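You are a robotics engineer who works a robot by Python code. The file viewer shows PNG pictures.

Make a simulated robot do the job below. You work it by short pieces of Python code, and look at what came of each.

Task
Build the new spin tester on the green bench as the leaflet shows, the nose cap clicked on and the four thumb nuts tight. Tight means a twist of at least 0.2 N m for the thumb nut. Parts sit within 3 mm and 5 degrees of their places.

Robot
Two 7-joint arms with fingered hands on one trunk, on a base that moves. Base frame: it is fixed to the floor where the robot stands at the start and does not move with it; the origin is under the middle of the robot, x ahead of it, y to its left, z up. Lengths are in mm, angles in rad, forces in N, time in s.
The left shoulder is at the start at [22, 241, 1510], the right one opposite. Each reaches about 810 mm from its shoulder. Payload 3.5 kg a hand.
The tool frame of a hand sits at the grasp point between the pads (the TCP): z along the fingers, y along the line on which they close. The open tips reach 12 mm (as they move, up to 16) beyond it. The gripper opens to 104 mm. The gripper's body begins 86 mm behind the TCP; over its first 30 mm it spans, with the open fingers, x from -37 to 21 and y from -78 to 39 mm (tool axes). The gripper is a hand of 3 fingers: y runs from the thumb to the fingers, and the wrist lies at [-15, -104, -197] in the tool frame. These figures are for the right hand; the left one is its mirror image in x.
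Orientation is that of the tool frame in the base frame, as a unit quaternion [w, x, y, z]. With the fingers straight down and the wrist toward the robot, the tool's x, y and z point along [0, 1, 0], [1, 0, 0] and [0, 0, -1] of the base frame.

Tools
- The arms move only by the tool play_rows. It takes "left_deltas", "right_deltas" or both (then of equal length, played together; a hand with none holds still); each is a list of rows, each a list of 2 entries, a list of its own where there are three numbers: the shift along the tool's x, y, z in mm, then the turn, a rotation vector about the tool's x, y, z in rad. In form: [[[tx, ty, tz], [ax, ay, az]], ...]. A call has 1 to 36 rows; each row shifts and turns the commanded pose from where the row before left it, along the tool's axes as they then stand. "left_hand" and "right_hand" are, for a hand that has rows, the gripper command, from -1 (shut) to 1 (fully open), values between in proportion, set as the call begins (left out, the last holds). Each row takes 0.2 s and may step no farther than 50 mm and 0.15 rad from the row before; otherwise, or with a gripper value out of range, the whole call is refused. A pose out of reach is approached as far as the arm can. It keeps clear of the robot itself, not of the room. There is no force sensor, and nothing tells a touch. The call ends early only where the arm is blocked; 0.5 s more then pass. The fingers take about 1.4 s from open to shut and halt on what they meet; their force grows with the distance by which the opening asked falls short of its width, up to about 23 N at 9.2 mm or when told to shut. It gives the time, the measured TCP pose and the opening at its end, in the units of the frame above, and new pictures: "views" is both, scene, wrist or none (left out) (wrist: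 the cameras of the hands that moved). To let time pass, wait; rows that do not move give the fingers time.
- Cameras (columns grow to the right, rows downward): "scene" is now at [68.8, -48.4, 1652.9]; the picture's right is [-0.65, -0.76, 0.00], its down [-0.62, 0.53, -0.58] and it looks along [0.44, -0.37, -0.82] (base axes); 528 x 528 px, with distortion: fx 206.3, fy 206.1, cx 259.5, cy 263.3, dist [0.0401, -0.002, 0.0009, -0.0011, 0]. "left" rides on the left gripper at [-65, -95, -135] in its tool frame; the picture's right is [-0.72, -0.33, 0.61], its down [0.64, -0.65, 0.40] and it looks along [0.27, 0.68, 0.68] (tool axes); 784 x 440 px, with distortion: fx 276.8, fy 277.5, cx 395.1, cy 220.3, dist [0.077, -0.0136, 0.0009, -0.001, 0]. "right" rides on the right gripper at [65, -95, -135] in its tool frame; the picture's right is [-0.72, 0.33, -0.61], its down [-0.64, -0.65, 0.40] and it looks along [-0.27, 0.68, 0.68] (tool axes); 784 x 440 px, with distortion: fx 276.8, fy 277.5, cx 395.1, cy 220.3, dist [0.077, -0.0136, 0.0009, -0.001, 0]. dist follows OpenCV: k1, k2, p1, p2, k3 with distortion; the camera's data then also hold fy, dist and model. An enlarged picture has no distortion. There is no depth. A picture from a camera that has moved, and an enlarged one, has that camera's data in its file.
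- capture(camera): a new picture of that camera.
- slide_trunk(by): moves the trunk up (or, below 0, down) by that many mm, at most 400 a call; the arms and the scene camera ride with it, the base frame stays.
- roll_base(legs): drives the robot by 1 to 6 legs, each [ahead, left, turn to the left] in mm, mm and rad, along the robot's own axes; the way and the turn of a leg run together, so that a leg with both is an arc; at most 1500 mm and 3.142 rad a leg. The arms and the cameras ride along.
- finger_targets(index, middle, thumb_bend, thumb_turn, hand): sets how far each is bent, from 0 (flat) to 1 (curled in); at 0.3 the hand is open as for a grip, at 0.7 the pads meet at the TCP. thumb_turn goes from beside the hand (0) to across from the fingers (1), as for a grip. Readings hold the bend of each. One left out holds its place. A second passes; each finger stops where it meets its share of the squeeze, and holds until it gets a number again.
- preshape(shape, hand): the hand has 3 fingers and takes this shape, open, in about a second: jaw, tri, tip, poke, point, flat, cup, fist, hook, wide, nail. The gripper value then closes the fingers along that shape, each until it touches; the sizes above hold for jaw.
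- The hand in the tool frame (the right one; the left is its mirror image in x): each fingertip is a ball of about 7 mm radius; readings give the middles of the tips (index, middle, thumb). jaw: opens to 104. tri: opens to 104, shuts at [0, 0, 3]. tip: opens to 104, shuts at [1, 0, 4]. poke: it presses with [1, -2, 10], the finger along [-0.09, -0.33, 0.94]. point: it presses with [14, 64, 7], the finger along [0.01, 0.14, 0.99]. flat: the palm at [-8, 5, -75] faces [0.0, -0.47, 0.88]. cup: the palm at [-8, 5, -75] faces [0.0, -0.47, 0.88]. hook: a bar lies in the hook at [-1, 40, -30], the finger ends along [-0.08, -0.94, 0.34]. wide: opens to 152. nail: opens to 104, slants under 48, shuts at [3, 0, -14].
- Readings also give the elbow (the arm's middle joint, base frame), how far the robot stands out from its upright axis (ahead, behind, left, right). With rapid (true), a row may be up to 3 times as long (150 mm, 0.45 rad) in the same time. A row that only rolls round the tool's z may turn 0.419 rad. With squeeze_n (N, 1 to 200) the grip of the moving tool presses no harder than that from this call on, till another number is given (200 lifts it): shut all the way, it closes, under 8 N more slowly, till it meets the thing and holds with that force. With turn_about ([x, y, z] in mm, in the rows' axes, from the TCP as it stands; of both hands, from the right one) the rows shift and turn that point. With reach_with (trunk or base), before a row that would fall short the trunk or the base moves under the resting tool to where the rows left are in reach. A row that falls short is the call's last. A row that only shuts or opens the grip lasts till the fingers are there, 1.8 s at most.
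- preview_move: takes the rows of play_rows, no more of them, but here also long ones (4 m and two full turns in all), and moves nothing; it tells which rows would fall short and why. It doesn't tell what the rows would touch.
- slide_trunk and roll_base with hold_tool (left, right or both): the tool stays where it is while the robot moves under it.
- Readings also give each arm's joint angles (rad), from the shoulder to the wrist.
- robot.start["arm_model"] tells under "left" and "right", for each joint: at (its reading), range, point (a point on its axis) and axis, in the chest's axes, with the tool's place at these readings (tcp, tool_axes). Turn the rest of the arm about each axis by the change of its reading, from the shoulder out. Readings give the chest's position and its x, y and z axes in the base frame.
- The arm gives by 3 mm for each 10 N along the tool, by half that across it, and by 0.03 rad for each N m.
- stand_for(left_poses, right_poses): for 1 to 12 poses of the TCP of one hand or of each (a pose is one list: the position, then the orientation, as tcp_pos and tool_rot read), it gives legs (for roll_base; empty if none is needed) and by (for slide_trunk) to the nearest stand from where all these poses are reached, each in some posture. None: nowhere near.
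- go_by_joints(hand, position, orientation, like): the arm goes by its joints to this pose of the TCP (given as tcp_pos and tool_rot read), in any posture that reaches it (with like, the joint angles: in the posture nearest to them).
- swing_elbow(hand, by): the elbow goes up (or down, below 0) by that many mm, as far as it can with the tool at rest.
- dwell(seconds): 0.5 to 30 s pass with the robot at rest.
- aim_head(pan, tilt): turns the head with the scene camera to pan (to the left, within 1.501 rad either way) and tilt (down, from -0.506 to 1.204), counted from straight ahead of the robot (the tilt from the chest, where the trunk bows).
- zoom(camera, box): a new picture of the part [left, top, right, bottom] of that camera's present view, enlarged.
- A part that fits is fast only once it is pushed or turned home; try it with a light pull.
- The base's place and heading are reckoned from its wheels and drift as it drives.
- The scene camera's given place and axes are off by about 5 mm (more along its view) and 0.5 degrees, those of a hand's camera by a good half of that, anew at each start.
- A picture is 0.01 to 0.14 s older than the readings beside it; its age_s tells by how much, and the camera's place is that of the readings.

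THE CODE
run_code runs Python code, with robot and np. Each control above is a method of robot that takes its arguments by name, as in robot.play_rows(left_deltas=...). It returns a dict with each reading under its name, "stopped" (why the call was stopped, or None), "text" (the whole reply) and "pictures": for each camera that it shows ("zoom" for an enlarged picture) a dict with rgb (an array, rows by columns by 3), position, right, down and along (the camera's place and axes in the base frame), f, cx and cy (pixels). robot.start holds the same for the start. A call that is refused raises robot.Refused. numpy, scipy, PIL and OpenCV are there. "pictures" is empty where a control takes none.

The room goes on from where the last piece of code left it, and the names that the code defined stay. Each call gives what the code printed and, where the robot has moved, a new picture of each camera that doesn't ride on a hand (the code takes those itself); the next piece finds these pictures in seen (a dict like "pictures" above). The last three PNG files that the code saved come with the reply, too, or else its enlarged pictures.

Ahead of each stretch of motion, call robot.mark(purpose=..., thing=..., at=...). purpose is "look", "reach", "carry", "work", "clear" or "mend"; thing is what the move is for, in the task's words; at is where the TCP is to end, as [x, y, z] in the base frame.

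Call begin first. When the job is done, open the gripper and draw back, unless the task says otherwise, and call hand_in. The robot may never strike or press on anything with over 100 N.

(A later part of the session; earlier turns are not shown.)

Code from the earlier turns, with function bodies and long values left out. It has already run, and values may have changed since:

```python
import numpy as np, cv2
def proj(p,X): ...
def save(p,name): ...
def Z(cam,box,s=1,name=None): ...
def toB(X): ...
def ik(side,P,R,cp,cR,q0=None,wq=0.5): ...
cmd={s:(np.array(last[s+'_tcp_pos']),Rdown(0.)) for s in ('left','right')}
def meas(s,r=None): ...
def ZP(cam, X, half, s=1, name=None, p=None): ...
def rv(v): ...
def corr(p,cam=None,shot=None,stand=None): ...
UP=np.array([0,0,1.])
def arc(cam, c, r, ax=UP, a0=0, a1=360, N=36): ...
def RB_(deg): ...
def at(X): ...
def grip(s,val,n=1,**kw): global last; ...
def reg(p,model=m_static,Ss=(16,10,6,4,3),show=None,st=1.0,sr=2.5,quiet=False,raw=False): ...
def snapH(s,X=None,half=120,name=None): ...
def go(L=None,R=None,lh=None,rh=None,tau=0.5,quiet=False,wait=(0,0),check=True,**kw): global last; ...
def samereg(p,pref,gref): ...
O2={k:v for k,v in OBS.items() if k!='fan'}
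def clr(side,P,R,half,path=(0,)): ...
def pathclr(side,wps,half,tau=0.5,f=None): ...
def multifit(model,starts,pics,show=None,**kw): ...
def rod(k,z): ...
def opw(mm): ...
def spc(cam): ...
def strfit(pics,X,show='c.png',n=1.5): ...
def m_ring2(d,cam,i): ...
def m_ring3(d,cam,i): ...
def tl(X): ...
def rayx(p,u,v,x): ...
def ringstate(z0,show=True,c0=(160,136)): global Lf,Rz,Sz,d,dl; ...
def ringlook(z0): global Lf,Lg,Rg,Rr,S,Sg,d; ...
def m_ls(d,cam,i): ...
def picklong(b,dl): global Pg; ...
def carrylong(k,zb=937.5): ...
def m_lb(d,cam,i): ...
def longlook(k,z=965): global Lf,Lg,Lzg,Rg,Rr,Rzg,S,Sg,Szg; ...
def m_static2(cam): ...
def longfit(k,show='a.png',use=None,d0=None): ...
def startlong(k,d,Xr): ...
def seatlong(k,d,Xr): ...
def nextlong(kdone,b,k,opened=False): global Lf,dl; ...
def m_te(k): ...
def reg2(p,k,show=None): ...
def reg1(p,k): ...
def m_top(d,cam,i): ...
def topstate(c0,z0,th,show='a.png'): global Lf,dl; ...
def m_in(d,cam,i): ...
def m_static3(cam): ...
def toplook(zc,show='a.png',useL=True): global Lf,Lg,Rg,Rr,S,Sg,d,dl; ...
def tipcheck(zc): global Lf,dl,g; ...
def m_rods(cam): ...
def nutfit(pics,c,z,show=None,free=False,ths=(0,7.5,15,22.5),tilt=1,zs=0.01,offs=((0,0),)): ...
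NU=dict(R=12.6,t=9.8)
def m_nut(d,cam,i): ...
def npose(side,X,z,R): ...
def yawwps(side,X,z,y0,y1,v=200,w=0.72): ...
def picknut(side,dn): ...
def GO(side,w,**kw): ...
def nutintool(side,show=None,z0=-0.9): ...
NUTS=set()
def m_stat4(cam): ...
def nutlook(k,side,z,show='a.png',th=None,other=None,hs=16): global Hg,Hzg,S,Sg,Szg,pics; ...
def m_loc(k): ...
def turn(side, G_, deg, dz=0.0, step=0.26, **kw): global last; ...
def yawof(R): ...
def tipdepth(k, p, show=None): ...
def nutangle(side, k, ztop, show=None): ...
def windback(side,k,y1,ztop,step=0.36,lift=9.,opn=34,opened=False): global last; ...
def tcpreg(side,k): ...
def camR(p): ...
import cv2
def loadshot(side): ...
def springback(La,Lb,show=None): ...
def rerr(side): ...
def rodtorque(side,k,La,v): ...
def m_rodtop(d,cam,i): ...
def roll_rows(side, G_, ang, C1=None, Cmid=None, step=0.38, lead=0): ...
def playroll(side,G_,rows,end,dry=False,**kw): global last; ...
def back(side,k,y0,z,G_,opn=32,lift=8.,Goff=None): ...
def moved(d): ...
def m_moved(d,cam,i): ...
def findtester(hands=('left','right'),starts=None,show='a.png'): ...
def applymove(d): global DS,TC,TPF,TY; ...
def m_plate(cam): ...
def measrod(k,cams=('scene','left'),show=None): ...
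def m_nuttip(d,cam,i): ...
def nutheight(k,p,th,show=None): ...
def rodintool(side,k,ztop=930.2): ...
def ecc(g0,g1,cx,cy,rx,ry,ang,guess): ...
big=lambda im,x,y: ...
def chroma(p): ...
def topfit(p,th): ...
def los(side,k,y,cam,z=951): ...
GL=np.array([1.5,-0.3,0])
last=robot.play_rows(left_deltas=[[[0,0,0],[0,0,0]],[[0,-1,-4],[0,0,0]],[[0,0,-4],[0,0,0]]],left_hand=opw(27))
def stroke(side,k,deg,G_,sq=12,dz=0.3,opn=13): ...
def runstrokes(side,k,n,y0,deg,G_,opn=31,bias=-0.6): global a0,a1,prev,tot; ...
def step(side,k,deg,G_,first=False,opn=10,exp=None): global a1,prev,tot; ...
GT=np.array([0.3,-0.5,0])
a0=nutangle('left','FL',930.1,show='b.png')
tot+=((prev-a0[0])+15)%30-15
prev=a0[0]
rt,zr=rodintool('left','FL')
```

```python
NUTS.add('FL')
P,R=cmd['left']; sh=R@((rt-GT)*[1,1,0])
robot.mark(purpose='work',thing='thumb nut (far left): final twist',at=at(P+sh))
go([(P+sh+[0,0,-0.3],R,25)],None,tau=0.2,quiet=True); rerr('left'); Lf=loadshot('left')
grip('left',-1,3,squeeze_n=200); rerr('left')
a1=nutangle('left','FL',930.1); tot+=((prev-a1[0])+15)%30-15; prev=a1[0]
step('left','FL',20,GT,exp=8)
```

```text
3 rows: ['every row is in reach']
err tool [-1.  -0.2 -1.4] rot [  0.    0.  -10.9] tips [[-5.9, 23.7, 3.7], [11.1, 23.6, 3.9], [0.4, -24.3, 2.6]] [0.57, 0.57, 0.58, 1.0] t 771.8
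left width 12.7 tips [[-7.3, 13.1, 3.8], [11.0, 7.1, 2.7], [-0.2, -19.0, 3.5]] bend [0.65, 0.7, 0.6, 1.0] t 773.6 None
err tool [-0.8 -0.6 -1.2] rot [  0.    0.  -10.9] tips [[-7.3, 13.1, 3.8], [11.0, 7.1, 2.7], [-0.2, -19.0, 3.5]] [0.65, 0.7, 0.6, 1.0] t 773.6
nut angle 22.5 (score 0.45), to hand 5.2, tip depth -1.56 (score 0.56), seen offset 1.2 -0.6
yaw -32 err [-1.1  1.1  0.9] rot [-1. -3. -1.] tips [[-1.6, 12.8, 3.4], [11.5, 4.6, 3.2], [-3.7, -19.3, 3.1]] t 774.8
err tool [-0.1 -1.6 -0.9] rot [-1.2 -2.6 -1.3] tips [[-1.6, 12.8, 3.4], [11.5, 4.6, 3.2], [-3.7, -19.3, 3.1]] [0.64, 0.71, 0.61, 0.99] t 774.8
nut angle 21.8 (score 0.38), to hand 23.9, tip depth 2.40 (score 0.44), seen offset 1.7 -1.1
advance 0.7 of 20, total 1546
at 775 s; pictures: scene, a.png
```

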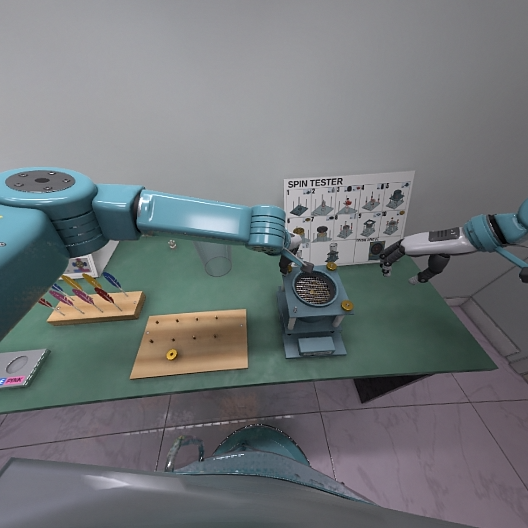

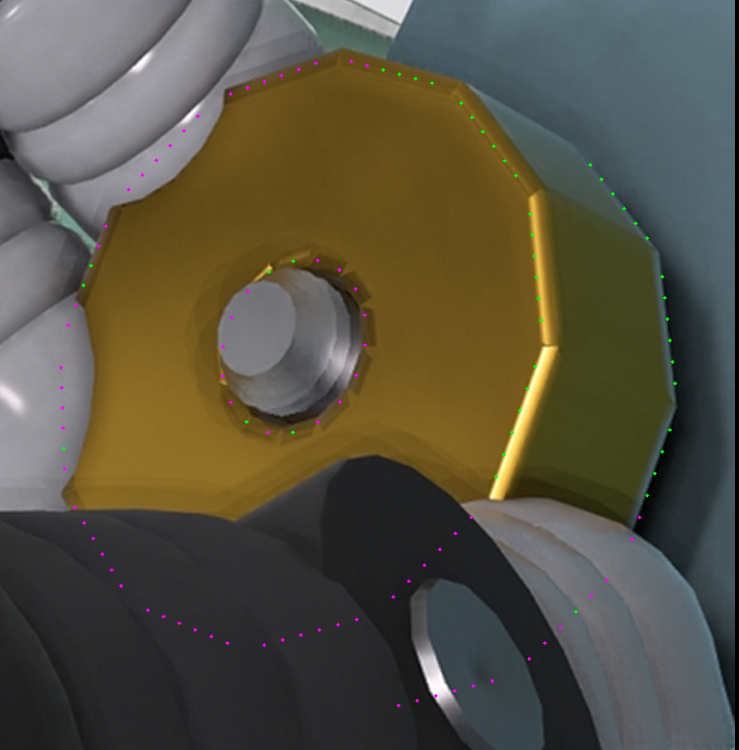

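```python
def RT_(side,y,g): return RB_(y)@rv([0,np.radians(g)*(1 if side=='left' else -1),0])
cp=np.array(last['chest position']); cR=np.array(last['chest axes']).T
for k,ys in (('FL',(-50,-70,-90,-110)),('NL',(-90,-110,-130,-150,-170))):
  for g in (50,60,70):
    for y in ys:
        R=RT_('left',y,g); P=rod(k,925.6)-R@[-1,0,4]; q,e_=ik('left',P,R,cp,cR,q0=np.array(last['left_joint angles']))
        c=clr('left',P,R,24); o={n:c[n] for n in c if n not in (k,'c'+k,'s'+k,'plate') and c[n][0]<25}
        print(k,g,y,q.round(1),round(e_,1),o)
```

```text
FL 50 -50 [ 1.7 -0.2 -2.1  1.6  0.6 -1.5  1.1] 0.0 {'mesh': (19.5, 'i2'), 'top': (5.9, 'i2')}
FL 50 -70 [ 1.7  0.  -2.1  1.8  0.4 -1.3  0.9] 0.0 {'duct': (21.2, 'i2'), 'mesh': (13.1, 'i2'), 'top': (-0.6, 'i2')}
FL 50 -90 [ 1.8  0.2 -2.2  1.9  0.2 -0.9  0.8] 0.0 {'duct': (17.9, 'i2'), 'mesh': (9.8, 'i2'), 'top': (-5.3, 'i2')}
FL 50 -110 [ 1.7  0.4 -2.1  1.9  0.  -0.5  0.6] 0.0 {'duct': (15.2, 'i3'), 'mesh': (7.1, 'i3'), 'top': (-6.3, 'i2')}
FL 60 -50 [ 1.7 -0.3 -2.2  1.5  0.6 -1.6  1.1] 0.0 {'duct': (23.7, 'i2'), 'mesh': (15.5, 'i2'), 'top': (0.3, 'i1')}
FL 60 -70 [ 1.7 -0.  -2.2  1.8  0.3 -1.4  0.9] 0.0 {'duct': (18.8, 'i2'), 'mesh': (10.5, 'i2'), 'top': (-4.4, 'i2')}
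FL 60 -90 [ 1.7  0.2 -2.2  1.9 -0.  -1.1  0.8] 0.0 {'duct': (15.6, 'i2'), 'mesh': (7.4, 'i2'), 'top': (-6.8, 'i2')}
FL 60 -110 [ 1.7  0.4 -2.1  1.9 -0.3 -0.6  0.7] 0.0 {'duct': (14.7, 'i3'), 'mesh': (6.4, 'i3'), 'top': (-8.6, 'i2')}
FL 70 -50 [ 1.7 -0.3 -2.3  1.5  0.5 -1.7  1. ] 0.0 {'duct': (17.7, 'i1'), 'mesh': (9.8, 'i1'), 'top': (-5.9, 'i1')}
FL 70 -70 [ 1.6 -0.1 -2.2  1.8  0.1 -1.6  0.9] 0.0 {'NL': (16.5, 'p1'), 'duct': (15.4, 'i2'), 'mesh': (7.3, 'i2'), 'top': (-7.8, 'i2')}
FL 70 -90 [ 1.7  0.1 -2.3  1.9 -0.2 -1.3  0.9] 0.0 {'NL': (12.5, 'p1'), 'duct': (13.5, 'i2'), 'mesh': (5.2, 'i2'), 'top': (-9.7, 'i2'), 'cNL': (22.3, 'p1')}
FL 70 -110 [ 1.6  0.4 -2.2  1.9 -0.5 -0.8  0.8] 0.0 {'NL': (18.0, 'p1'), 'duct': (12.6, 'i2'), 'mesh': (4.6, 'i2'), 'top': (-9.9, 'i2'), 'cNL': (21.3, 'p1')}
NL 50 -90 [ 1.7  0.1 -2.1  2.2  0.1 -1.4  0.8] 0.0 {'duct': (19.8, 'i3'), 'mesh': (11.2, 'i3'), 'top': (3.2, 'm3')}
NL 50 -110 [ 1.7  0.3 -2.2  2.3 -0.  -0.9  0.7] 0.0 {'mesh': (18.3, 'i3'), 'top': (8.1, 'm3')}
NL 50 -130 [ 1.7  0.5 -2.2  2.2 -0.1 -0.4  0.4] 0.0 {'mesh': (24.3, 'm3'), 'top': (15.4, 'm3')}
NL 50 -150 [ 1.8  0.5 -2.2  2.  -0.1  0.1  0.3] 0.0 {'mesh': (23.0, 't3'), 'top': (18.2, 't3')}
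NL 50 -170 [ 1.8  0.4 -2.2  1.7 -0.1  0.6  0.2] 0.0 {'duct': (24.9, 't3'), 'mesh': (16.3, 't3'), 'top': (9.9, 't3')}
NL 60 -90 [ 1.7 -0.  -2.3  2.2  0.  -1.6  0.9] 0.0 {'duct': (19.0, 'i3'), 'mesh': (10.4, 'i3'), 'top': (5.0, 'm3')}
NL 60 -110 [ 1.7  0.3 -2.3  2.3 -0.3 -1.1  0.7] 0.0 {'mesh': (17.4, 'i3'), 'top': (10.1, 'm3')}
NL 60 -130 [ 1.6  0.5 -2.1  2.2 -0.4 -0.5  0.5] 0.0 {'top': (17.5, 'm3')}
NL 60 -150 [ 1.6  0.6 -2.   2.  -0.2  0.1  0.1] 0.0 {'mesh': (23.2, 't3'), 'top': (18.4, 't3')}
NL 60 -170 [ 1.6  0.5 -2.1  1.7 -0.1  0.6  0. ] 0.0 {'mesh': (16.5, 't3'), 'top': (10.1, 't3')}
NL 70 -90 [ 1.6 -0.1 -2.3  2.2 -0.1 -1.7  0.8] 0.0 {'duct': (18.2, 'i3'), 'mesh': (9.7, 'i3'), 'top': (6.7, 'm3')}
NL 70 -110 [ 1.6  0.2 -2.4  2.2 -0.5 -1.3  0.7] 0.0 {'duct': (24.5, 'i3'), 'mesh': (16.6, 'i3'), 'top': (12.2, 'm3')}
NL 70 -130 [ 1.5  0.6 -2.2  2.2 -0.8 -0.6  0.6] 0.0 {'mesh': (24.3, 'i3'), 'top': (19.5, 'm3')}
NL 70 -150 [ 1.3  0.7 -1.8  2.  -0.3  0.1 -0.1] 0.0 {'mesh': (23.3, 't3'), 'top': (18.7, 't3')}
NL 70 -170 [ 1.5  0.6 -1.9  1.7 -0.1  0.7 -0.2] 0.0 {'mesh': (16.6, 't3'), 'top': (10.4, 't3')}
at 775 s; pictures: none, as the robot has not moved
```

```python
import inspect
from PIL import Image
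for c in ('scene','left','right'):
    r=robot.capture(camera=c); Image.fromarray(r['pictures'][c]['rgb']).save(c+'_now.png')
```

```text
at 775 s; pictures: scene_now.png, left_now.png, right_now.png
```

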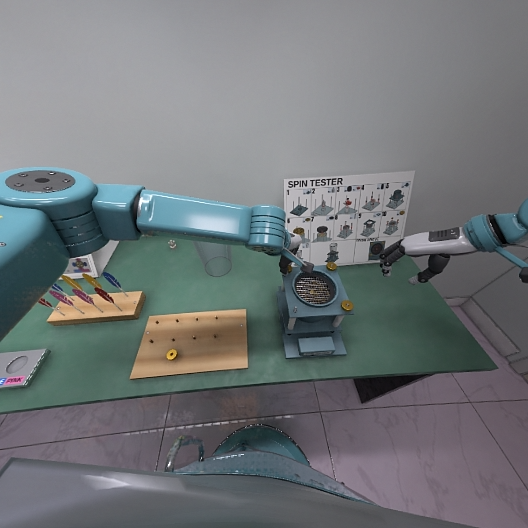

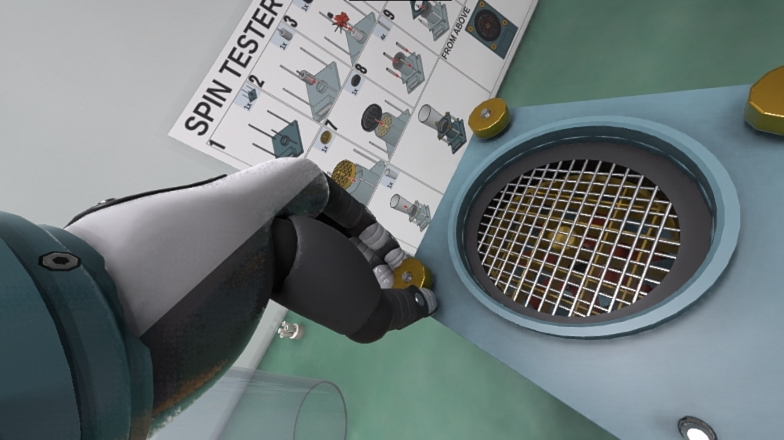

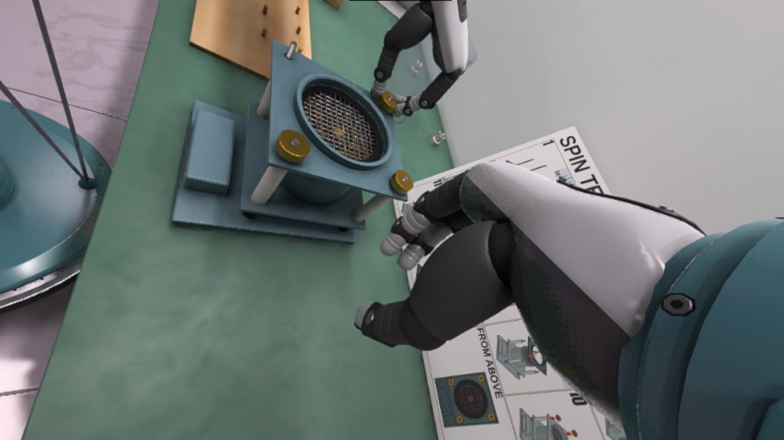

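```python
print(NU)
print(list(O2.keys()) if isinstance(O2,dict) else O2)
for g in (45,55,65):
    for y in (10,-5,-20,-35,-50):
        R=RT_('left',y,g); P=rod('FL',925.6)-R@np.array([-1,0,4.]); c=clr('left',P,R,22); k=min(c,key=lambda k:c[k][0]); print(g,y,k,c[k],[ (kk,c[kk]) for kk in c if c[kk][0]<12 and kk!=k])
```

```text
{'R': 12.6, 't': 9.8}
['FL', 'FR', 'NL', 'NR', 'tube', 'duct', 'mesh', 'sFR', 'sNR', 'sFL', 'sNL', 'f1', 'f2', 'top', 'cFL', 'cFR', 'cNL', 'cNR', 'plate']
45 10 cFL (-1.7, 'i3') [('FL', (10.0, 't3')), ('sFL', (11.0, 't3')), ('top', (0.5, 't3')), ('plate', (1.4, 't3'))]
45 -5 cFL (-1.6, 'i3') [('FL', (10.0, 't3')), ('sFL', (10.9, 'i3')), ('top', (3.1, 't2')), ('plate', (1.4, 't3'))]
45 -20 cFL (-1.4, 'i3') [('FL', (10.0, 't3')), ('sFL', (10.5, 'i3')), ('top', (5.6, 't2')), ('plate', (2.2, 't3'))]
45 -35 cFL (-1.3, 'i3') [('FL', (10.0, 't3')), ('sFL', (10.1, 'i3')), ('top', (11.0, 't2')), ('plate', (5.5, 't3'))]
45 -50 cFL (-1.1, 'i3') [('FL', (10.0, 't3')), ('sFL', (9.7, 'i3')), ('top', (7.8, 'i2')), ('plate', (2.1, 'i3'))]
55 10 cFL (-2.3, 'i3') [('FL', (10.0, 't3')), ('sFL', (10.8, 'i3')), ('top', (-1.1, 't3')), ('plate', (1.3, 't3'))]
55 -5 cFL (-2.1, 'i3') [('FL', (10.0, 't3')), ('sFL', (10.5, 'i3')), ('top', (0.3, 't2')), ('plate', (1.3, 't3'))]
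55 -20 cFL (-2.0, 'i3') [('FL', (10.0, 't3')), ('sFL', (10.2, 'i3')), ('top', (2.2, 't2')), ('plate', (2.1, 't3'))]
55 -35 cFL (-1.8, 'i3') [('FL', (10.0, 't3')), ('sFL', (9.8, 'i3')), ('top', (6.9, 't2')), ('plate', (4.7, 'i2'))]
55 -50 cFL (-1.6, 'i3') [('FL', (10.0, 't3')), ('sFL', (9.3, 'i3')), ('top', (3.2, 'i2')), ('plate', (1.4, 'i3'))]
65 10 top (-2.8, 't3') [('FL', (10.0, 't3')), ('mesh', (11.9, 't3')), ('sFL', (10.5, 'i3')), ('cFL', (-2.7, 'i3')), ('plate', (1.1, 't3'))]
65 -5 top (-2.7, 't2') [('FL', (10.0, 't3')), ('sNR', (11.0, 'cam')), ('sFL', (10.3, 'i3')), ('cFL', (-2.5, 'i3')), ('cNR', (-2.0, 'cam')), ('plate', (1.1, 't3'))]
65 -20 cNR (-6.1, 'cam') [('FL', (10.0, 't3')), ('NR', (8.9, 'cam')), ('sNR', (6.9, 'cam')), ('sFL', (9.9, 'i3')), ('top', (-1.2, 't2')), ('cFL', (-2.4, 'i3')), ('plate', (1.8, 't3'))]
65 -35 cFL (-2.2, 'i3') [('FL', (10.0, 't3')), ('sFL', (9.5, 'i3')), ('top', (1.9, 'i1')), ('plate', (2.1, 'i2'))]
65 -50 top (-2.8, 'i1') [('FL', (10.0, 't3')), ('sFL', (9.1, 'i3')), ('cFL', (-2.0, 'i3')), ('plate', (-0.7, 'i2'))]
at 775 s; pictures: none, as the robot has not moved
```

```python
robot.mark(purpose='reach',thing='far-left thumb nut',at=[float(x) for x in rod('FL',960)])
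turn('left',GL,-12,step=0.2,squeeze_n=6,left_hand=-1)
grip('left',opw(36),2)
P,R=cmd['left']; Rt=RT_('left',-14,48); Ph=rod('FL',925.6)-Rt@np.array([-1,0,4.])+[0,0,32]
wp=[(P+[0,0,14],R,60),(Ph,Rt,80,0.7)]
pathclr('left',wp,25)
go(wp,None,tau=0.3)
r=robot.preshape(shape='tip',hand='left'); last=r; print(r['left_fingertips'],r['left_bend'],r['left_width'],r['clock'])
for c in ('left','right'):
    r=robot.capture(camera=c); Image.fromarray(r['pictures'][c]['rgb']).save(c+'_now.png')
```

```text
yaw -20 err [-0.5 -0.3 -0. ] rot [-4. -2. -1.] tips [[-7.0, 12.8, 5.3], [11.4, 6.9, 4.4], [0.8, -21.0, 3.2]] t 776.0
left width 35.4 tips [[-5.9, 24.9, 3.8], [10.0, 25.4, 4.1], [0.1, -26.5, 2.7]] bend [0.56, 0.57, 0.57, 1.0] t 777.5 None
10 {'FL': (9.5, 't3', 0), 'FR': (74.2, 'i1', 9), 'NL': (80.2, 't2', 9), 'NR': (55.4, 'cam', 9), 'tube': (160.1, 'm1', 0), 'duct': (31.9, 't3', 0), 'mesh': (24.3, 't3', 0), 'sFR': (88.5, 'i1', 9), 'sNR': (74.7, 'cam', 9), 'sFL': (12.6, 't3', 0), 'sNL': (84.1, 't2', 0), 'f1': (424.1, 'x', 0), 'f2': (419.7, 'x', 0), 'top': (17.3, 't3', 0), 'cFL': (3.6, 't3', 0), 'cFR': (79.0, 'i1', 9), 'cNL': (74.2, 't2', 0), 'cNR': (69.4, 'cam', 9), 'plate': (4.9, 't3', 0), 'fan': (81.0, 't3', 0)}
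9 rows: ['every row is in reach']
left P [ 557.7 -641.1  961.9] B [ 56.2  67.2 961.9] err [-1.1  0.2  0.9] rot mrad [-1.3  0.6  2.8] w 35.4 q [1.57, -0.37, -1.81, 1.04, 0.71, -1.89, 1.01]
t 779.7 stopped None [] chest [149.1, -404.9, 1212.7]
[[-0.7, 57.9, 1.9], [8.7, -2.9, -44.7], [0.4, -58.9, 2.3]] [0.31, 0.91, 0.34, 0.98] 92.2 780.6
at 782 s; pictures: scene, left_now.png, right_now.png
```

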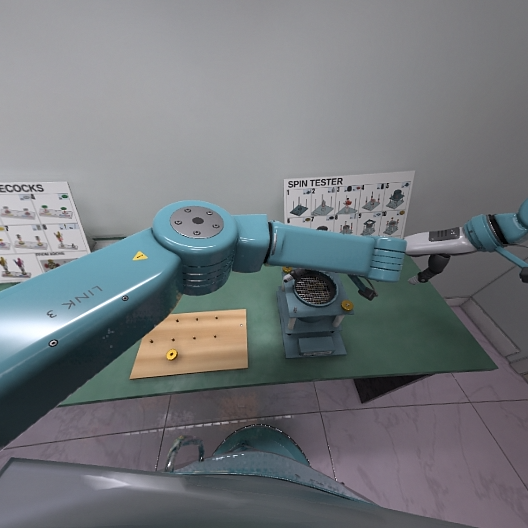

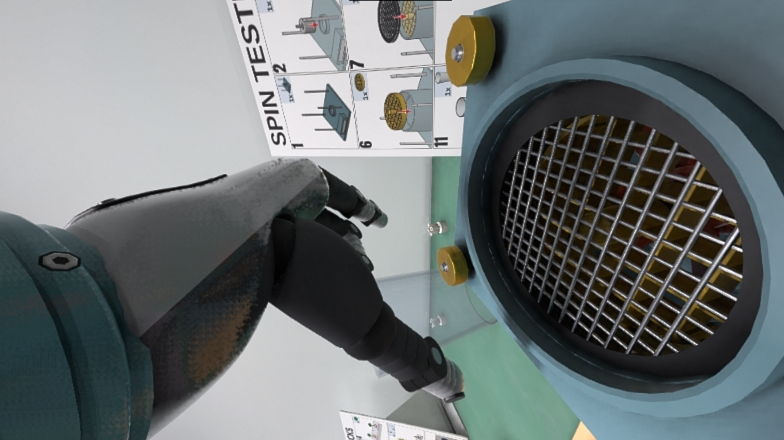

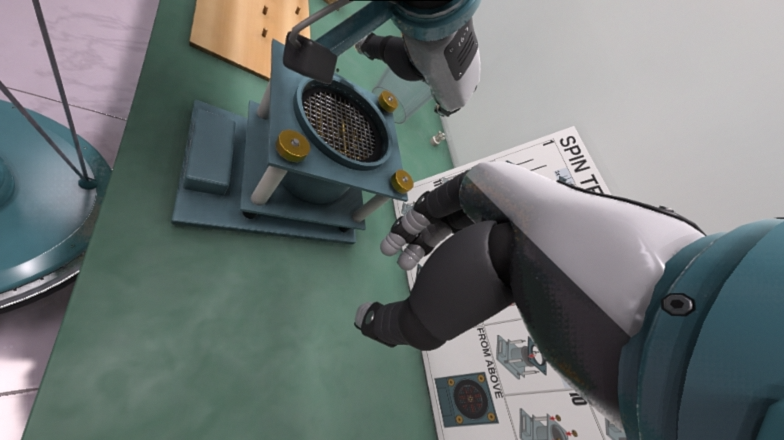

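```python
def tcpreg2(side,k,show=None,hs=200):
    H=snapH(side,rod(k,920),hs); Hg=reg(H,model=m_stat4,Ss=(24,16,10,6,4,3),quiet=True,**({'show':show} if show else {})); Hc=corr(H); Pm,Rm=meas(side)
    f=lambda p: np.array([p['right'],p['down'],p['along']]).T
    Tc=f(Hc).T@(Pm-np.array(Hc['position'])); Preg=np.array(Hg['position'])+f(Hg)@Tc
    print('TCP cmd',toB(cmd[side][0]).round(1),'meas',toB(Pm).round(1),'by the plate',toB(Preg).round(1),'rod',toB(rod(k,0))[:2].round(1)); return Preg,Hg,H
Preg,Hg,H=tcpreg2('left','FL',show='a.png')
```

```text
TCP cmd [ 57.3  67.4 961. ] meas [ 56.3  67.2 962. ] by the plate [ 57.9  65.7 961.7] rod [57.8 69.6]
at 785 s; pictures: a.png
```

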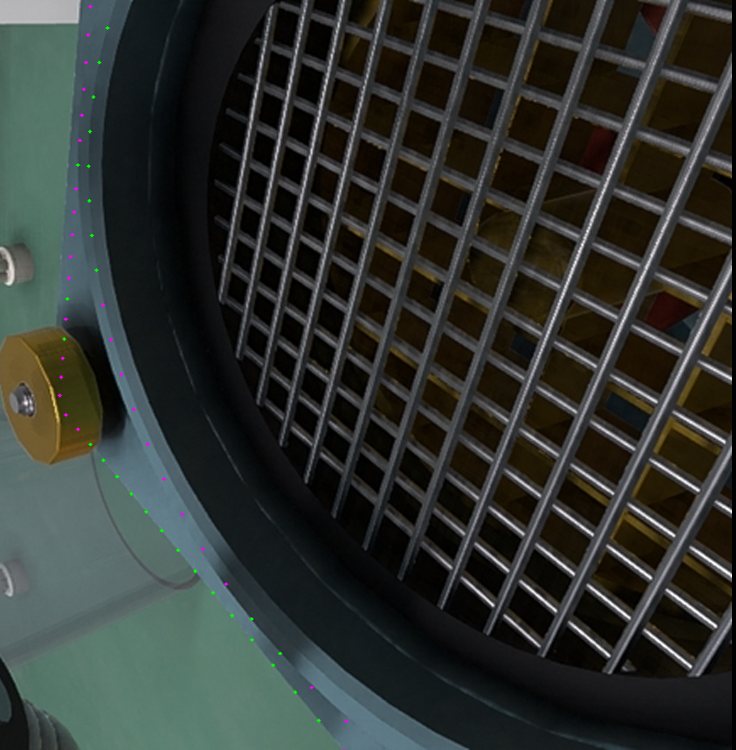

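```python
def m_stat5(cam):
    out=m_stat4(cam)
    for k in NUTS:
        out+=[arc(cam,rod(k,930.1),12.4,UP,0,350,24)]
    return out
def tcpreg2(side,k,box,show=None):
    H=Z(side,box,2); H['cam']=side; Hg=reg(H,model=m_stat5,Ss=(24,16,10,6,4,3),quiet=False,st=3,sr=6,**({'show':show} if show else {})); Hc=corr(H); Pm,Rm=meas(side)
    f=lambda p: np.array([p['right'],p['down'],p['along']]).T
    Tc=f(Hc).T@(Pm-np.array(Hc['position'])); Preg=np.array(Hg['position'])+f(Hg)@Tc
    print('TCP cmd',toB(cmd[side][0]).round(1),'meas',toB(Pm).round(1),'by the plate',toB(Preg).round(1),'rod',toB(rod(k,0))[:2].round(1)); return Preg,Hg,H
Preg,Hg,H=tcpreg2('left','FL',[344,0,784,440],show='a.png')
p=corr(ZP('left',rod('FL',927),28,2)); c=toB(rod('FL',0))
d=multifit(lambda d,cam,i:m_nut(dict(d,tw=0,tu=0),cam,i),[dict(w=c[0]+a_,u=c[1]+b_,z=930.2,th=th) for th in (0,10,20) for a_,b_ in ((0,0),(1.5,0),(-1.5,0),(0,1.5),(0,-1.5))],[p],Ss=(30,20,12,7,4,3),show='b.png')
print(d)
```

```text
{'x': (-1.57, 0.06), 'y': (-0.24, 0.11), 'z': (-0.39, 0.1), 'a': (-0.42, 0.6), 'b': (1.82, 0.72), 'c': (-0.71, 0.88)} inl 152 / 296
TCP cmd [ 57.3  67.4 961. ] meas [ 56.3  67.2 962. ] by the plate [ 54.9  66.4 961.3] rod [57.8 69.6]
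0.173 {'w': 61.5, 'u': 70.9, 'z': 929.2, 'th': 26.6}
0.16 {'w': 59.0, 'u': 68.7, 'z': 930.8, 'th': -10.2}
0.156 {'w': 57.1, 'u': 71.6, 'z': 930.3, 'th': 19.4}
{'w': np.float64(61.52478137816683), 'u': np.float64(70.90522381723132), 'z': np.float64(929.2393045332772), 'th': np.float64(26.620954643302095)}
at 789 s; pictures: a.png, b.png
```

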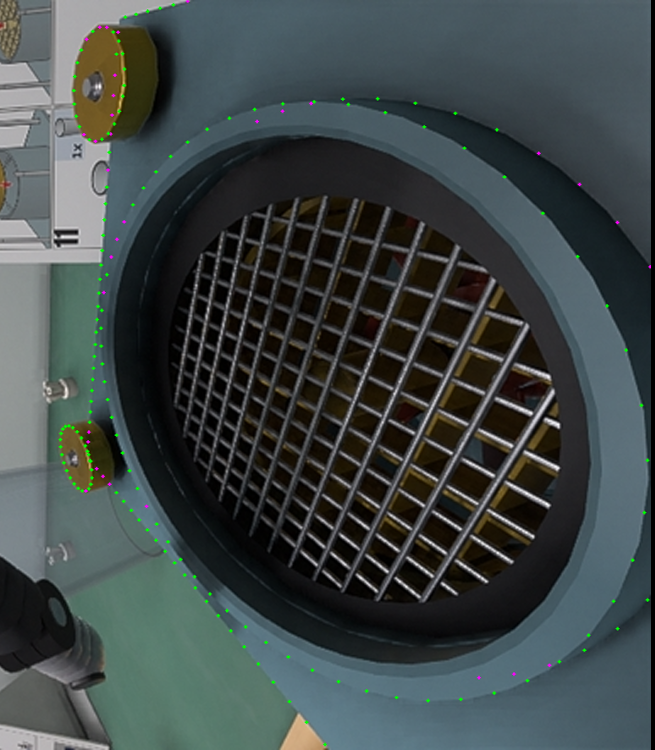

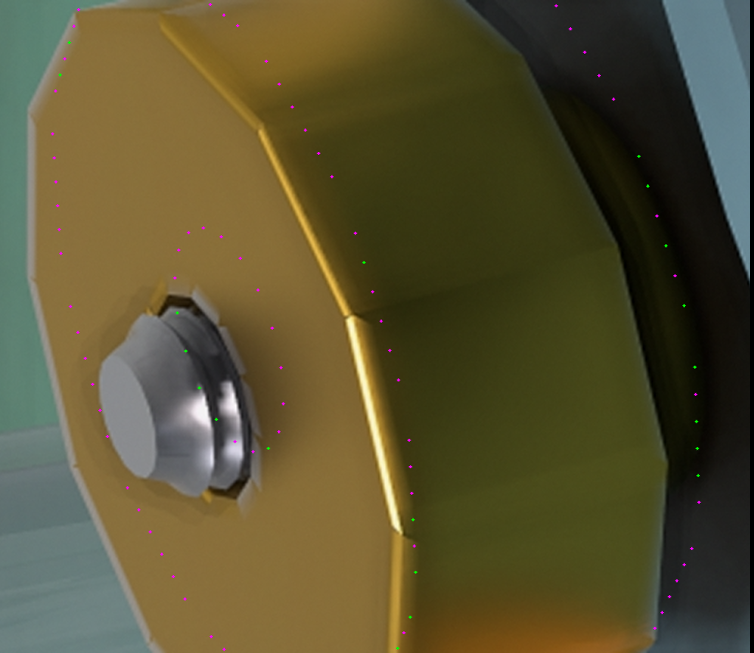

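```python
GT=np.array([-0.5,0,3.8]); opt=lambda mm: float(np.clip(mm/104*2-1,-1,1))
def nutang2(side,k,Hg,H,show='b.png',hs=55):
    p=samereg(ZP(side,rod(k,926),hs,2),H,Hg); c=toB(rod(k,0))
    d=multifit(lambda d,cam,i:m_nut(dict(d,tw=0,tu=0),cam,i),[dict(w=c[0]+a_,u=c[1]+b_,z=930.2,th=th) for th in (0,10,20) for a_,b_ in ((0,0),(1,0),(-1,0),(0,1),(0,-1))],[p],Ss=(30,20,12,7,4,3),show=show)
    print('nut %s: offset %.1f %.1f z %.1f angle %.1f'%(k,d['w']-c[0],d['u']-c[1],d['z'],d['th']%30)); return d
d=nutang2('left','FL',Hg,H)
off=Preg-cmd['left'][0]; Rt=cmd['left'][1]
Pt=rod('FL',925.4)-Rt@GT-off
robot.mark(purpose='reach',thing='far-left thumb nut',at=[float(x) for x in Pt])
go([(Pt+[0,0,22],Rt,20),(Pt,Rt,45)],None,lh=opt(44),tau=0.3)
print(last['left_fingertips'])
Preg,Hg,H=tcpreg2('left','FL',[344,0,784,440],show='a.png')
print('pinch centre off the rod',(toB(Preg+meas('left')[1]@GT)-toB(rod('FL',925.4))).round(1))
ZP('right',rod('FL',926),60,1,'c.png');
```

```text
0.575 {'w': 61.8, 'u': 73.7, 'z': 928.3, 'th': 18.0}
0.574 {'w': 60.9, 'u': 73.1, 'z': 928.7, 'th': -11.9}
0.573 {'w': 61.8, 'u': 73.7, 'z': 928.3, 'th': 17.7}
nut FL: offset 3.9 4.1 z 928.3 angle 18.0
7 rows: ['every row is in reach']
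left P [ 560.1 -640.7  928.6] B [ 58.4  68.3 928.6] err [-1.2  0.5  0.6] rot mrad [-2.2  0.1  0.5] w 43.6 q [1.39, -0.37, -1.7, 0.96, 0.45, -1.89, 0.93]
t 794.4 stopped None [] chest [147.6, -406.8, 1212.7]
[[0.0, 29.0, 3.7], [9.3, -3.6, -47.0], [0.1, -29.8, 3.2]]
{'x': (0.04, 0.08), 'y': (-1.59, 0.15), 'z': (1.94, 0.15), 'a': (12.34, 0.68), 'b': (24.64, 1.22), 'c': (3.39, 1.34)} inl 91 / 296
TCP cmd [ 59.7  68.2 928. ] meas [ 58.4  68.3 928.6] by the plate [ 57.3  67.4 927.8] rod [57.8 69.6]
pinch centre off the rod [ 0.   0.2 -0.6]
at 794 s; pictures: scene, b.png, a.png, c.png
```

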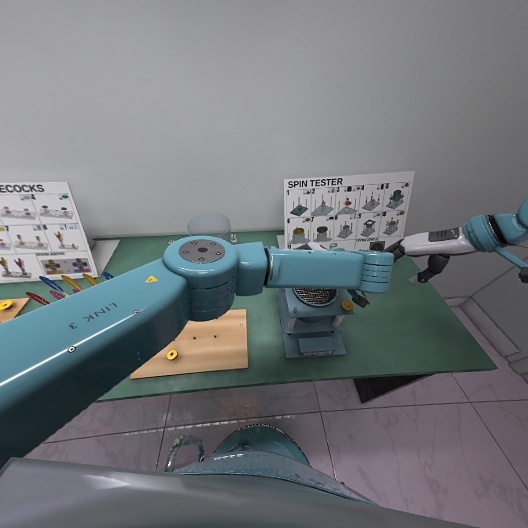

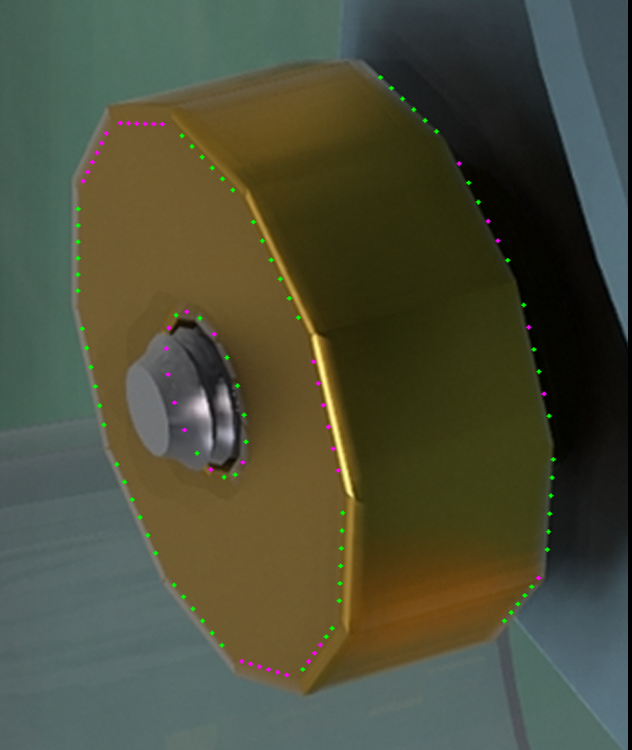

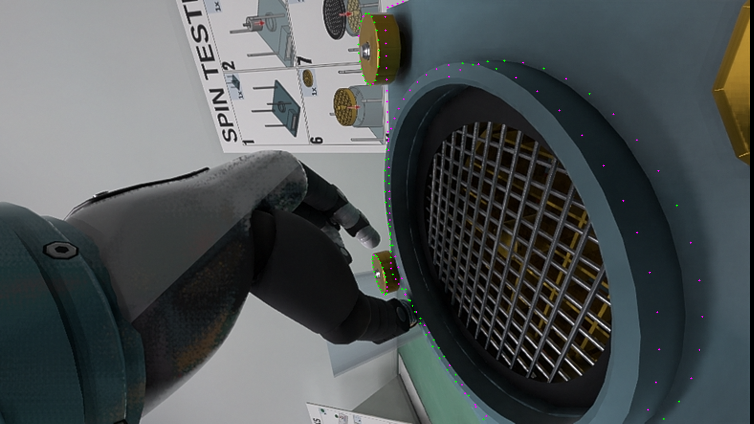

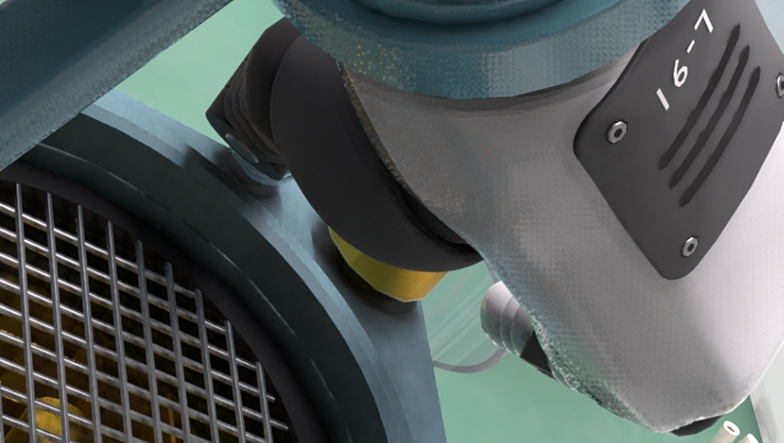

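```python
p=corr(ZP('left',rod('FL',925),110,2)); save(p,'a.png')
Pm_,Rm_=meas('left')
def dots(p,Xs,name,cols=None):
    im=p['rgb'].copy()
    for i,X in enumerate(Xs):
        for u,v in proj(p,np.atleast_2d(X)): cv2.circle(im,(int(round(u)),int(round(v))),3,(cols or [(255,0,0),(0,255,0),(0,128,255),(255,255,0),(255,0,255)])[i%5],-1)
    Image.fromarray(im).save(name)
tips=np.array(last['left_fingertips'])[[0,2]]
dots(p,[Pm_+tips@Rm_.T,Pm_+Rm_@GT,np.array([Pm_+Rm_@GT+[0,0,4.8],Pm_+Rm_@GT+[0,0,7.2]])],'b.png')
c=toB(Pm_+Rm_@GT)
d=multifit(lambda d,cam,i:m_nut(dict(d,tw=0,tu=0),cam,i),[dict(w=c[0]+a_,u=c[1]+b_,z=c[2]+4.8,th=th) for th in (18,) for a_,b_ in ((0,0),(2,0),(-2,0),(0,2),(0,-2))],[corr(ZP('left',rod('FL',925),55,2))],Ss=(30,20,12,7,4,3),show='c.png'); print(c)
```

```text
0.571 {'w': 59.5, 'u': 70.1, 'z': 931.4, 'th': 17.9}
0.496 {'w': 58.2, 'u': 68.9, 'z': 931.8, 'th': 18.7}
0.485 {'w': 58.0, 'u': 68.9, 'z': 931.9, 'th': 18.1}
[ 59.   70.7 925.7]
at 794 s; pictures: a.png, b.png, c.png
```

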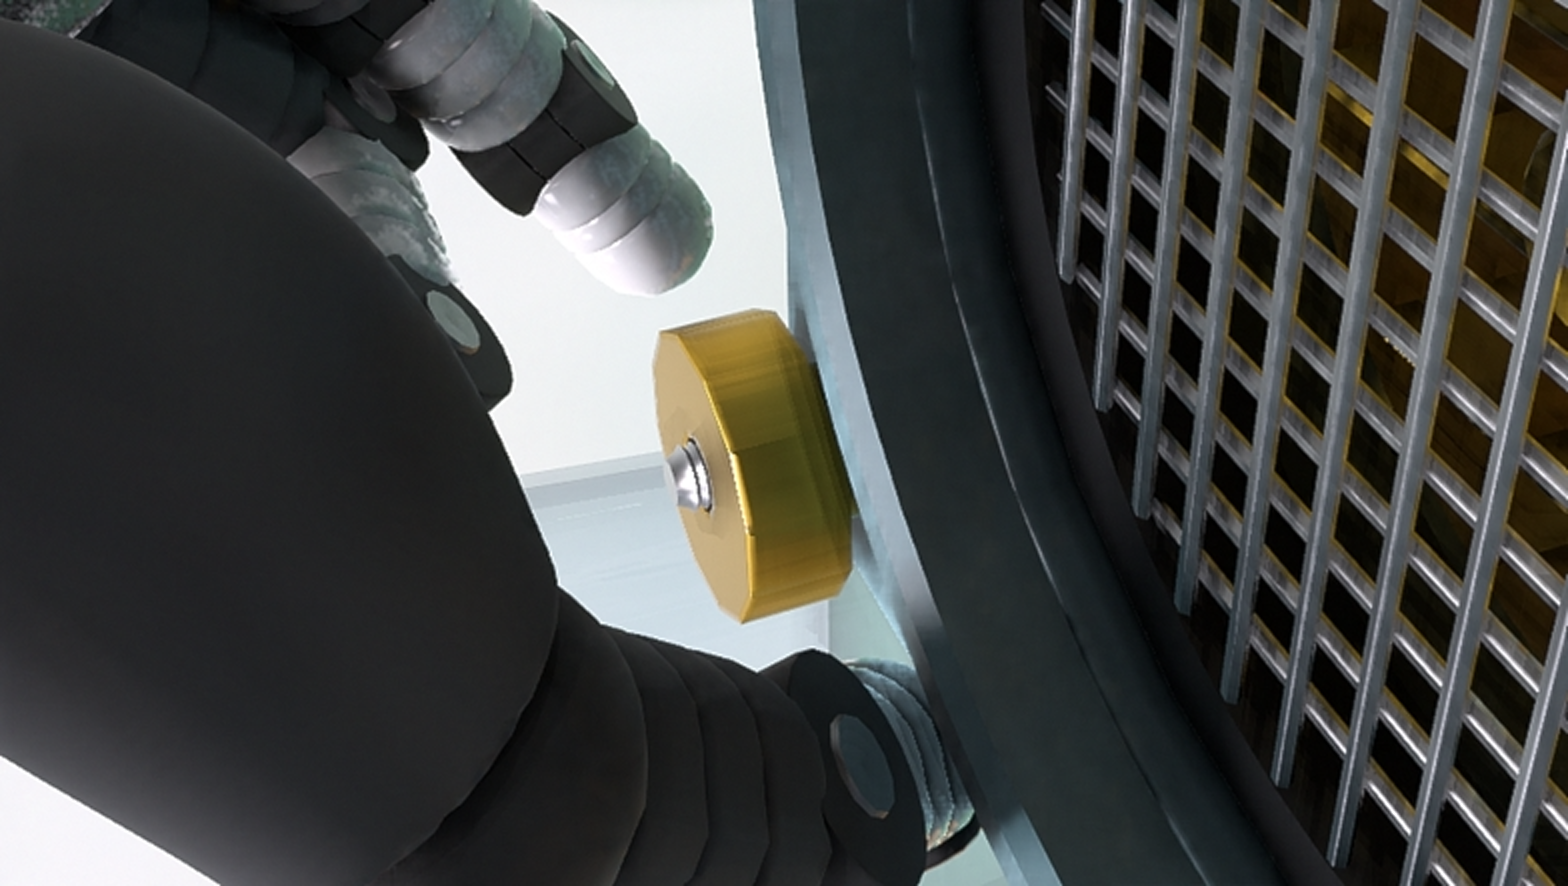

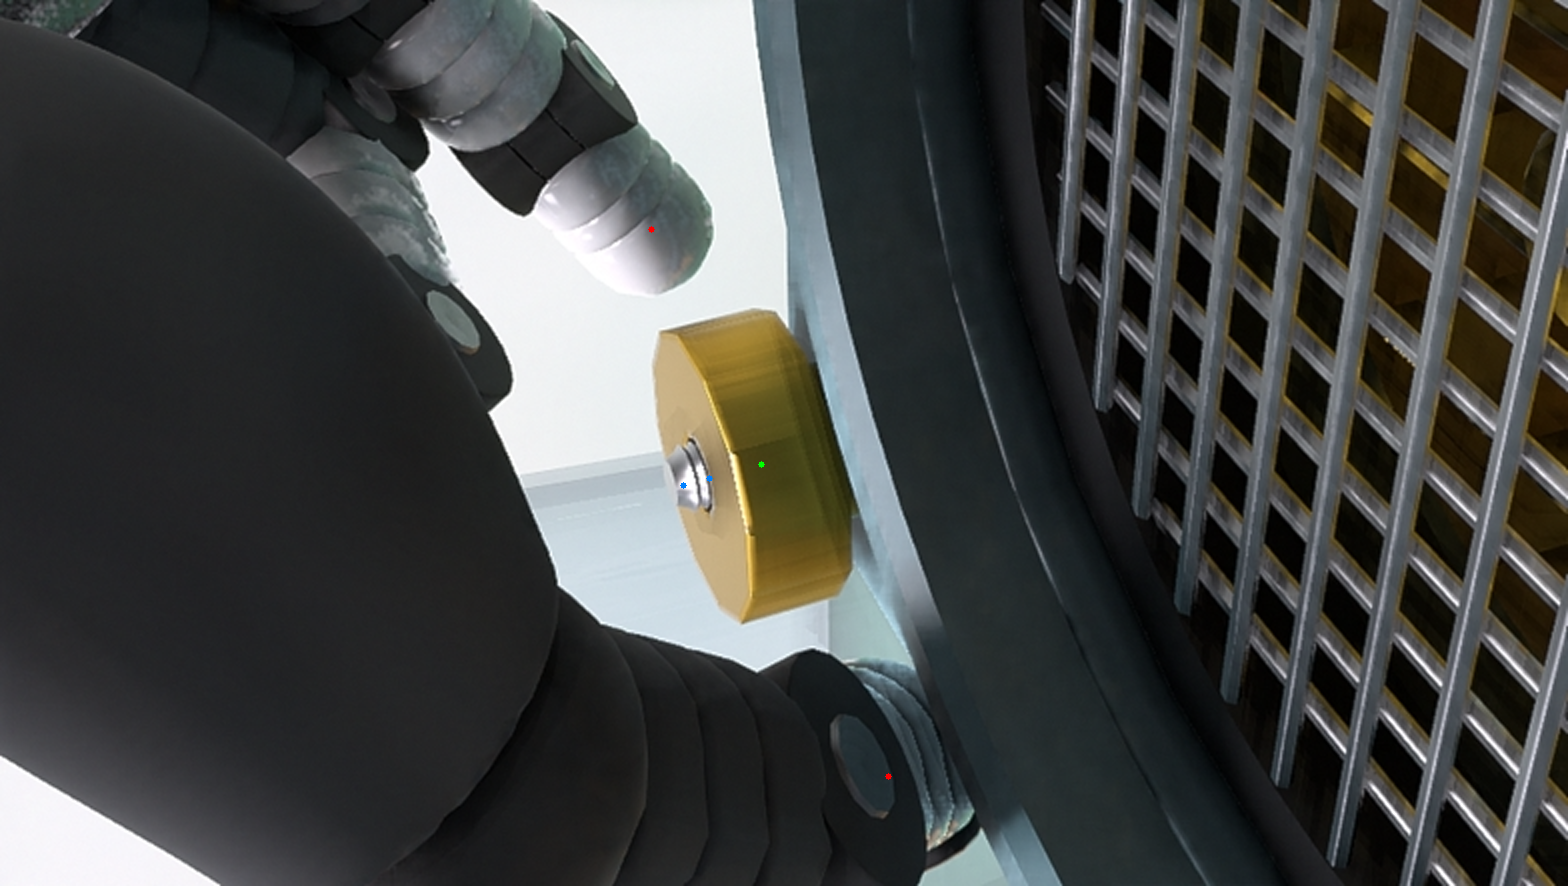

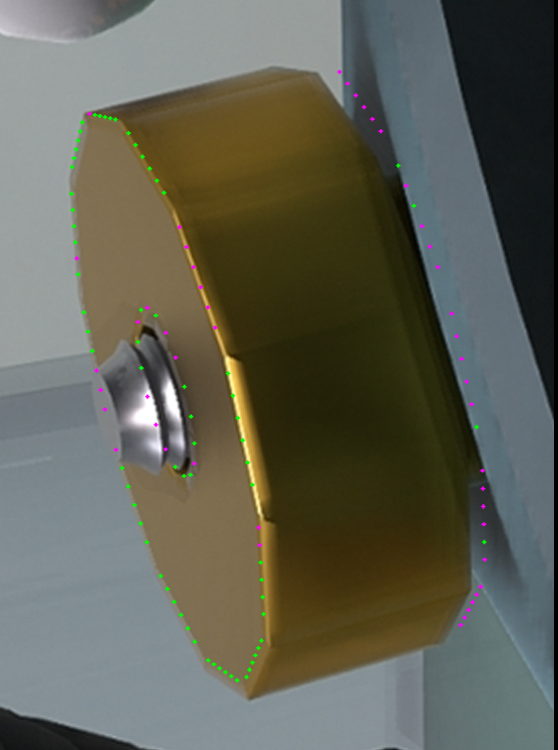

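```python
robot.mark(purpose='work',thing='far-left thumb nut',at=[float(x) for x in cmd['left'][0]])
def vturn(side,G_,deg,step=0.13,dz=0.,**kw):
    # clockwise from above for deg>0, about the vertical through the tool point G_
    global last
    P,R=cmd[side]; C=P+R@G_; ax=R.T@np.array([0,0,-1.]); a=np.radians(deg); n=max(2,int(np.ceil(abs(a)/step))+1); w=np.ones(n); w[0]=w[-1]=0.5; w/=w.sum()
    rows=[[[float(v) for v in ax*dz*x],[float(v) for v in ax*a*x]] for x in w]; ta=[float(x) for x in G_]
    t_=robot.preview_move(**{side+'_deltas':rows},turn_about=ta)['text']; assert 'every row is in reach' in t_,t_
    r=robot.play_rows(**{side+'_deltas':rows},turn_about=ta,**kw); last=r
    if r['stopped']: print('!!!',r['text']); raise RuntimeError('stopped')
    R2=R@rv(ax*a); cmd[side]=(C-[0,0,dz]-R2@G_,R2); rerr(side)
def nutang3(side,k,th=None,show='c.png',hs=62):
    Pm_,Rm_=meas(side); c=toB(Pm_+Rm_@GT); p=corr(ZP(side,Pm_+Rm_@GT,hs,2))
    d=multifit(lambda d,cam,i:m_nut(dict(d,tw=0,tu=0),cam,i),[dict(w=c[0]+a_,u=c[1]+b_,z=c[2]+5.2,th=t) for t in ((0,10,20) if th is None else (th,)) for a_,b_ in ((0,0),(2,0),(-2,0),(0,2),(0,-2))],[p],Ss=(30,20,12,7,4,3),show=show)
    print('nut angle %.1f; top over the pinch %.1f; off the pinch %.1f %.1f'%(d['th']%30,d['z']-c[2],d['w']-c[0],d['u']-c[1])); return d
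rerr('left')
grip('left',-1,2,squeeze_n=200); rerr('left')
d=nutang3('left','FL'); ZP('left',rod('FL',925),110,1,'a.png')
L0=loadshot('left')
```

```text
err tool [ 0.3 -1.3 -0.5] rot [-2.2  0.1  0.5] tips [[0.0, 29.0, 3.7], [9.3, -3.6, -47.0], [0.1, -29.8, 3.2]] [0.52, 0.93, 0.53, 1.0] t 794.4
left width 11.3 tips [[-1.2, 11.2, 3.6], [9.0, -3.6, -53.5], [0.1, -15.6, 1.8]] bend [0.67, 0.98, 0.64, 1.0] t 796.4 None
err tool [ 0.4 -1.2 -0.3] rot [-4.1 -2.2 -3.8] tips [[-1.2, 11.2, 3.6], [9.0, -3.6, -53.5], [0.1, -15.6, 1.8]] [0.67, 0.98, 0.64, 1.0] t 796.4
0.426 {'w': 65.2, 'u': 74.8, 'z': 929.5, 'th': 18.7}
0.417 {'w': 65.1, 'u': 74.7, 'z': 929.5, 'th': 18.7}
0.413 {'w': 64.9, 'u': 74.6, 'z': 929.6, 'th': -10.9}
nut angle 18.7; top over the pinch 3.9; off the pinch 6.1 3.9
at 796 s; pictures: scene, c.png, a.png
```

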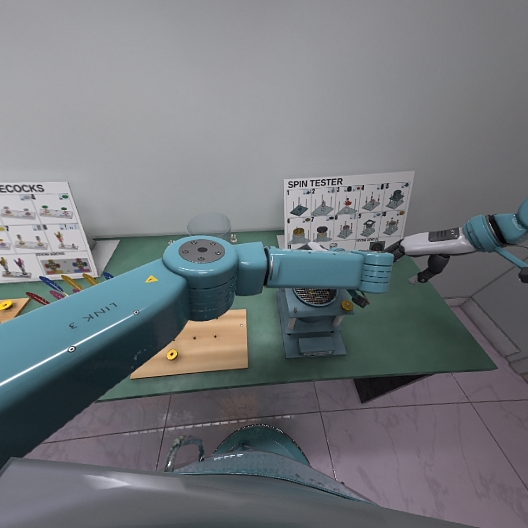

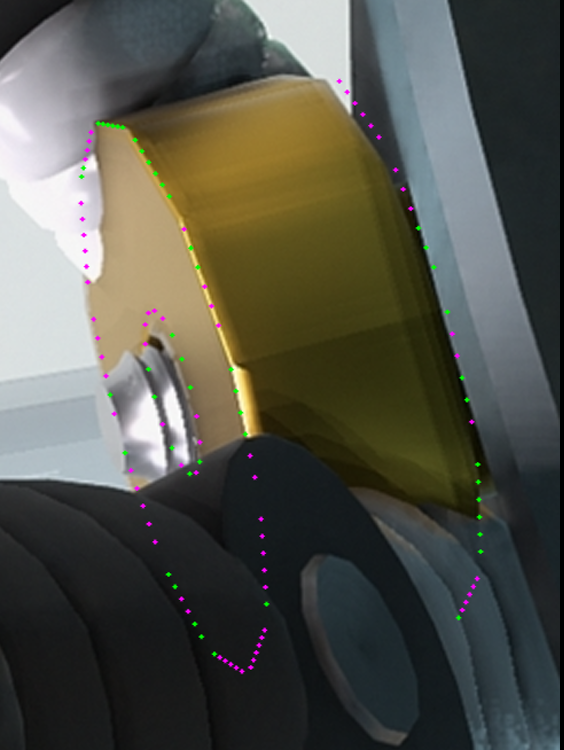

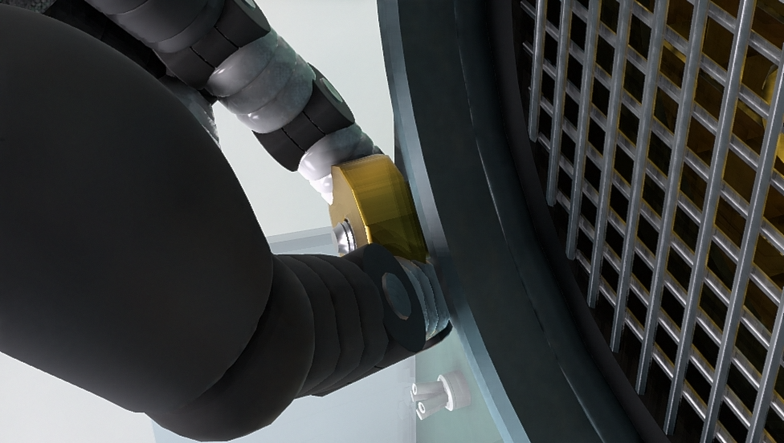

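```python
vturn('left',GT+[0,-1.2,-0.5],16,step=0.12)
d=nutang3('left','FL'); ZP('left',rod('FL',925),110,1,'a.png')
```

```text
err tool [-0.5 -1.  -3.2] rot [-2.5 -2.8 -0.7] tips [[-1.2, 11.2, 3.6], [8.7, -2.7, -58.2], [-0.4, -14.5, 3.2]] [0.66, 1.0, 0.65, 1.0] t 798.3
0.381 {'w': 64.2, 'u': 72.3, 'z': 930.9, 'th': -20.4}
0.381 {'w': 62.6, 'u': 71.7, 'z': 931.3, 'th': 10.6}
0.367 {'w': 66.5, 'u': 71.4, 'z': 930.7, 'th': 7.3}
nut angle 9.6; top over the pinch 4.0; off the pinch 6.1 3.9
at 799 s; pictures: scene, c.png, a.png
```

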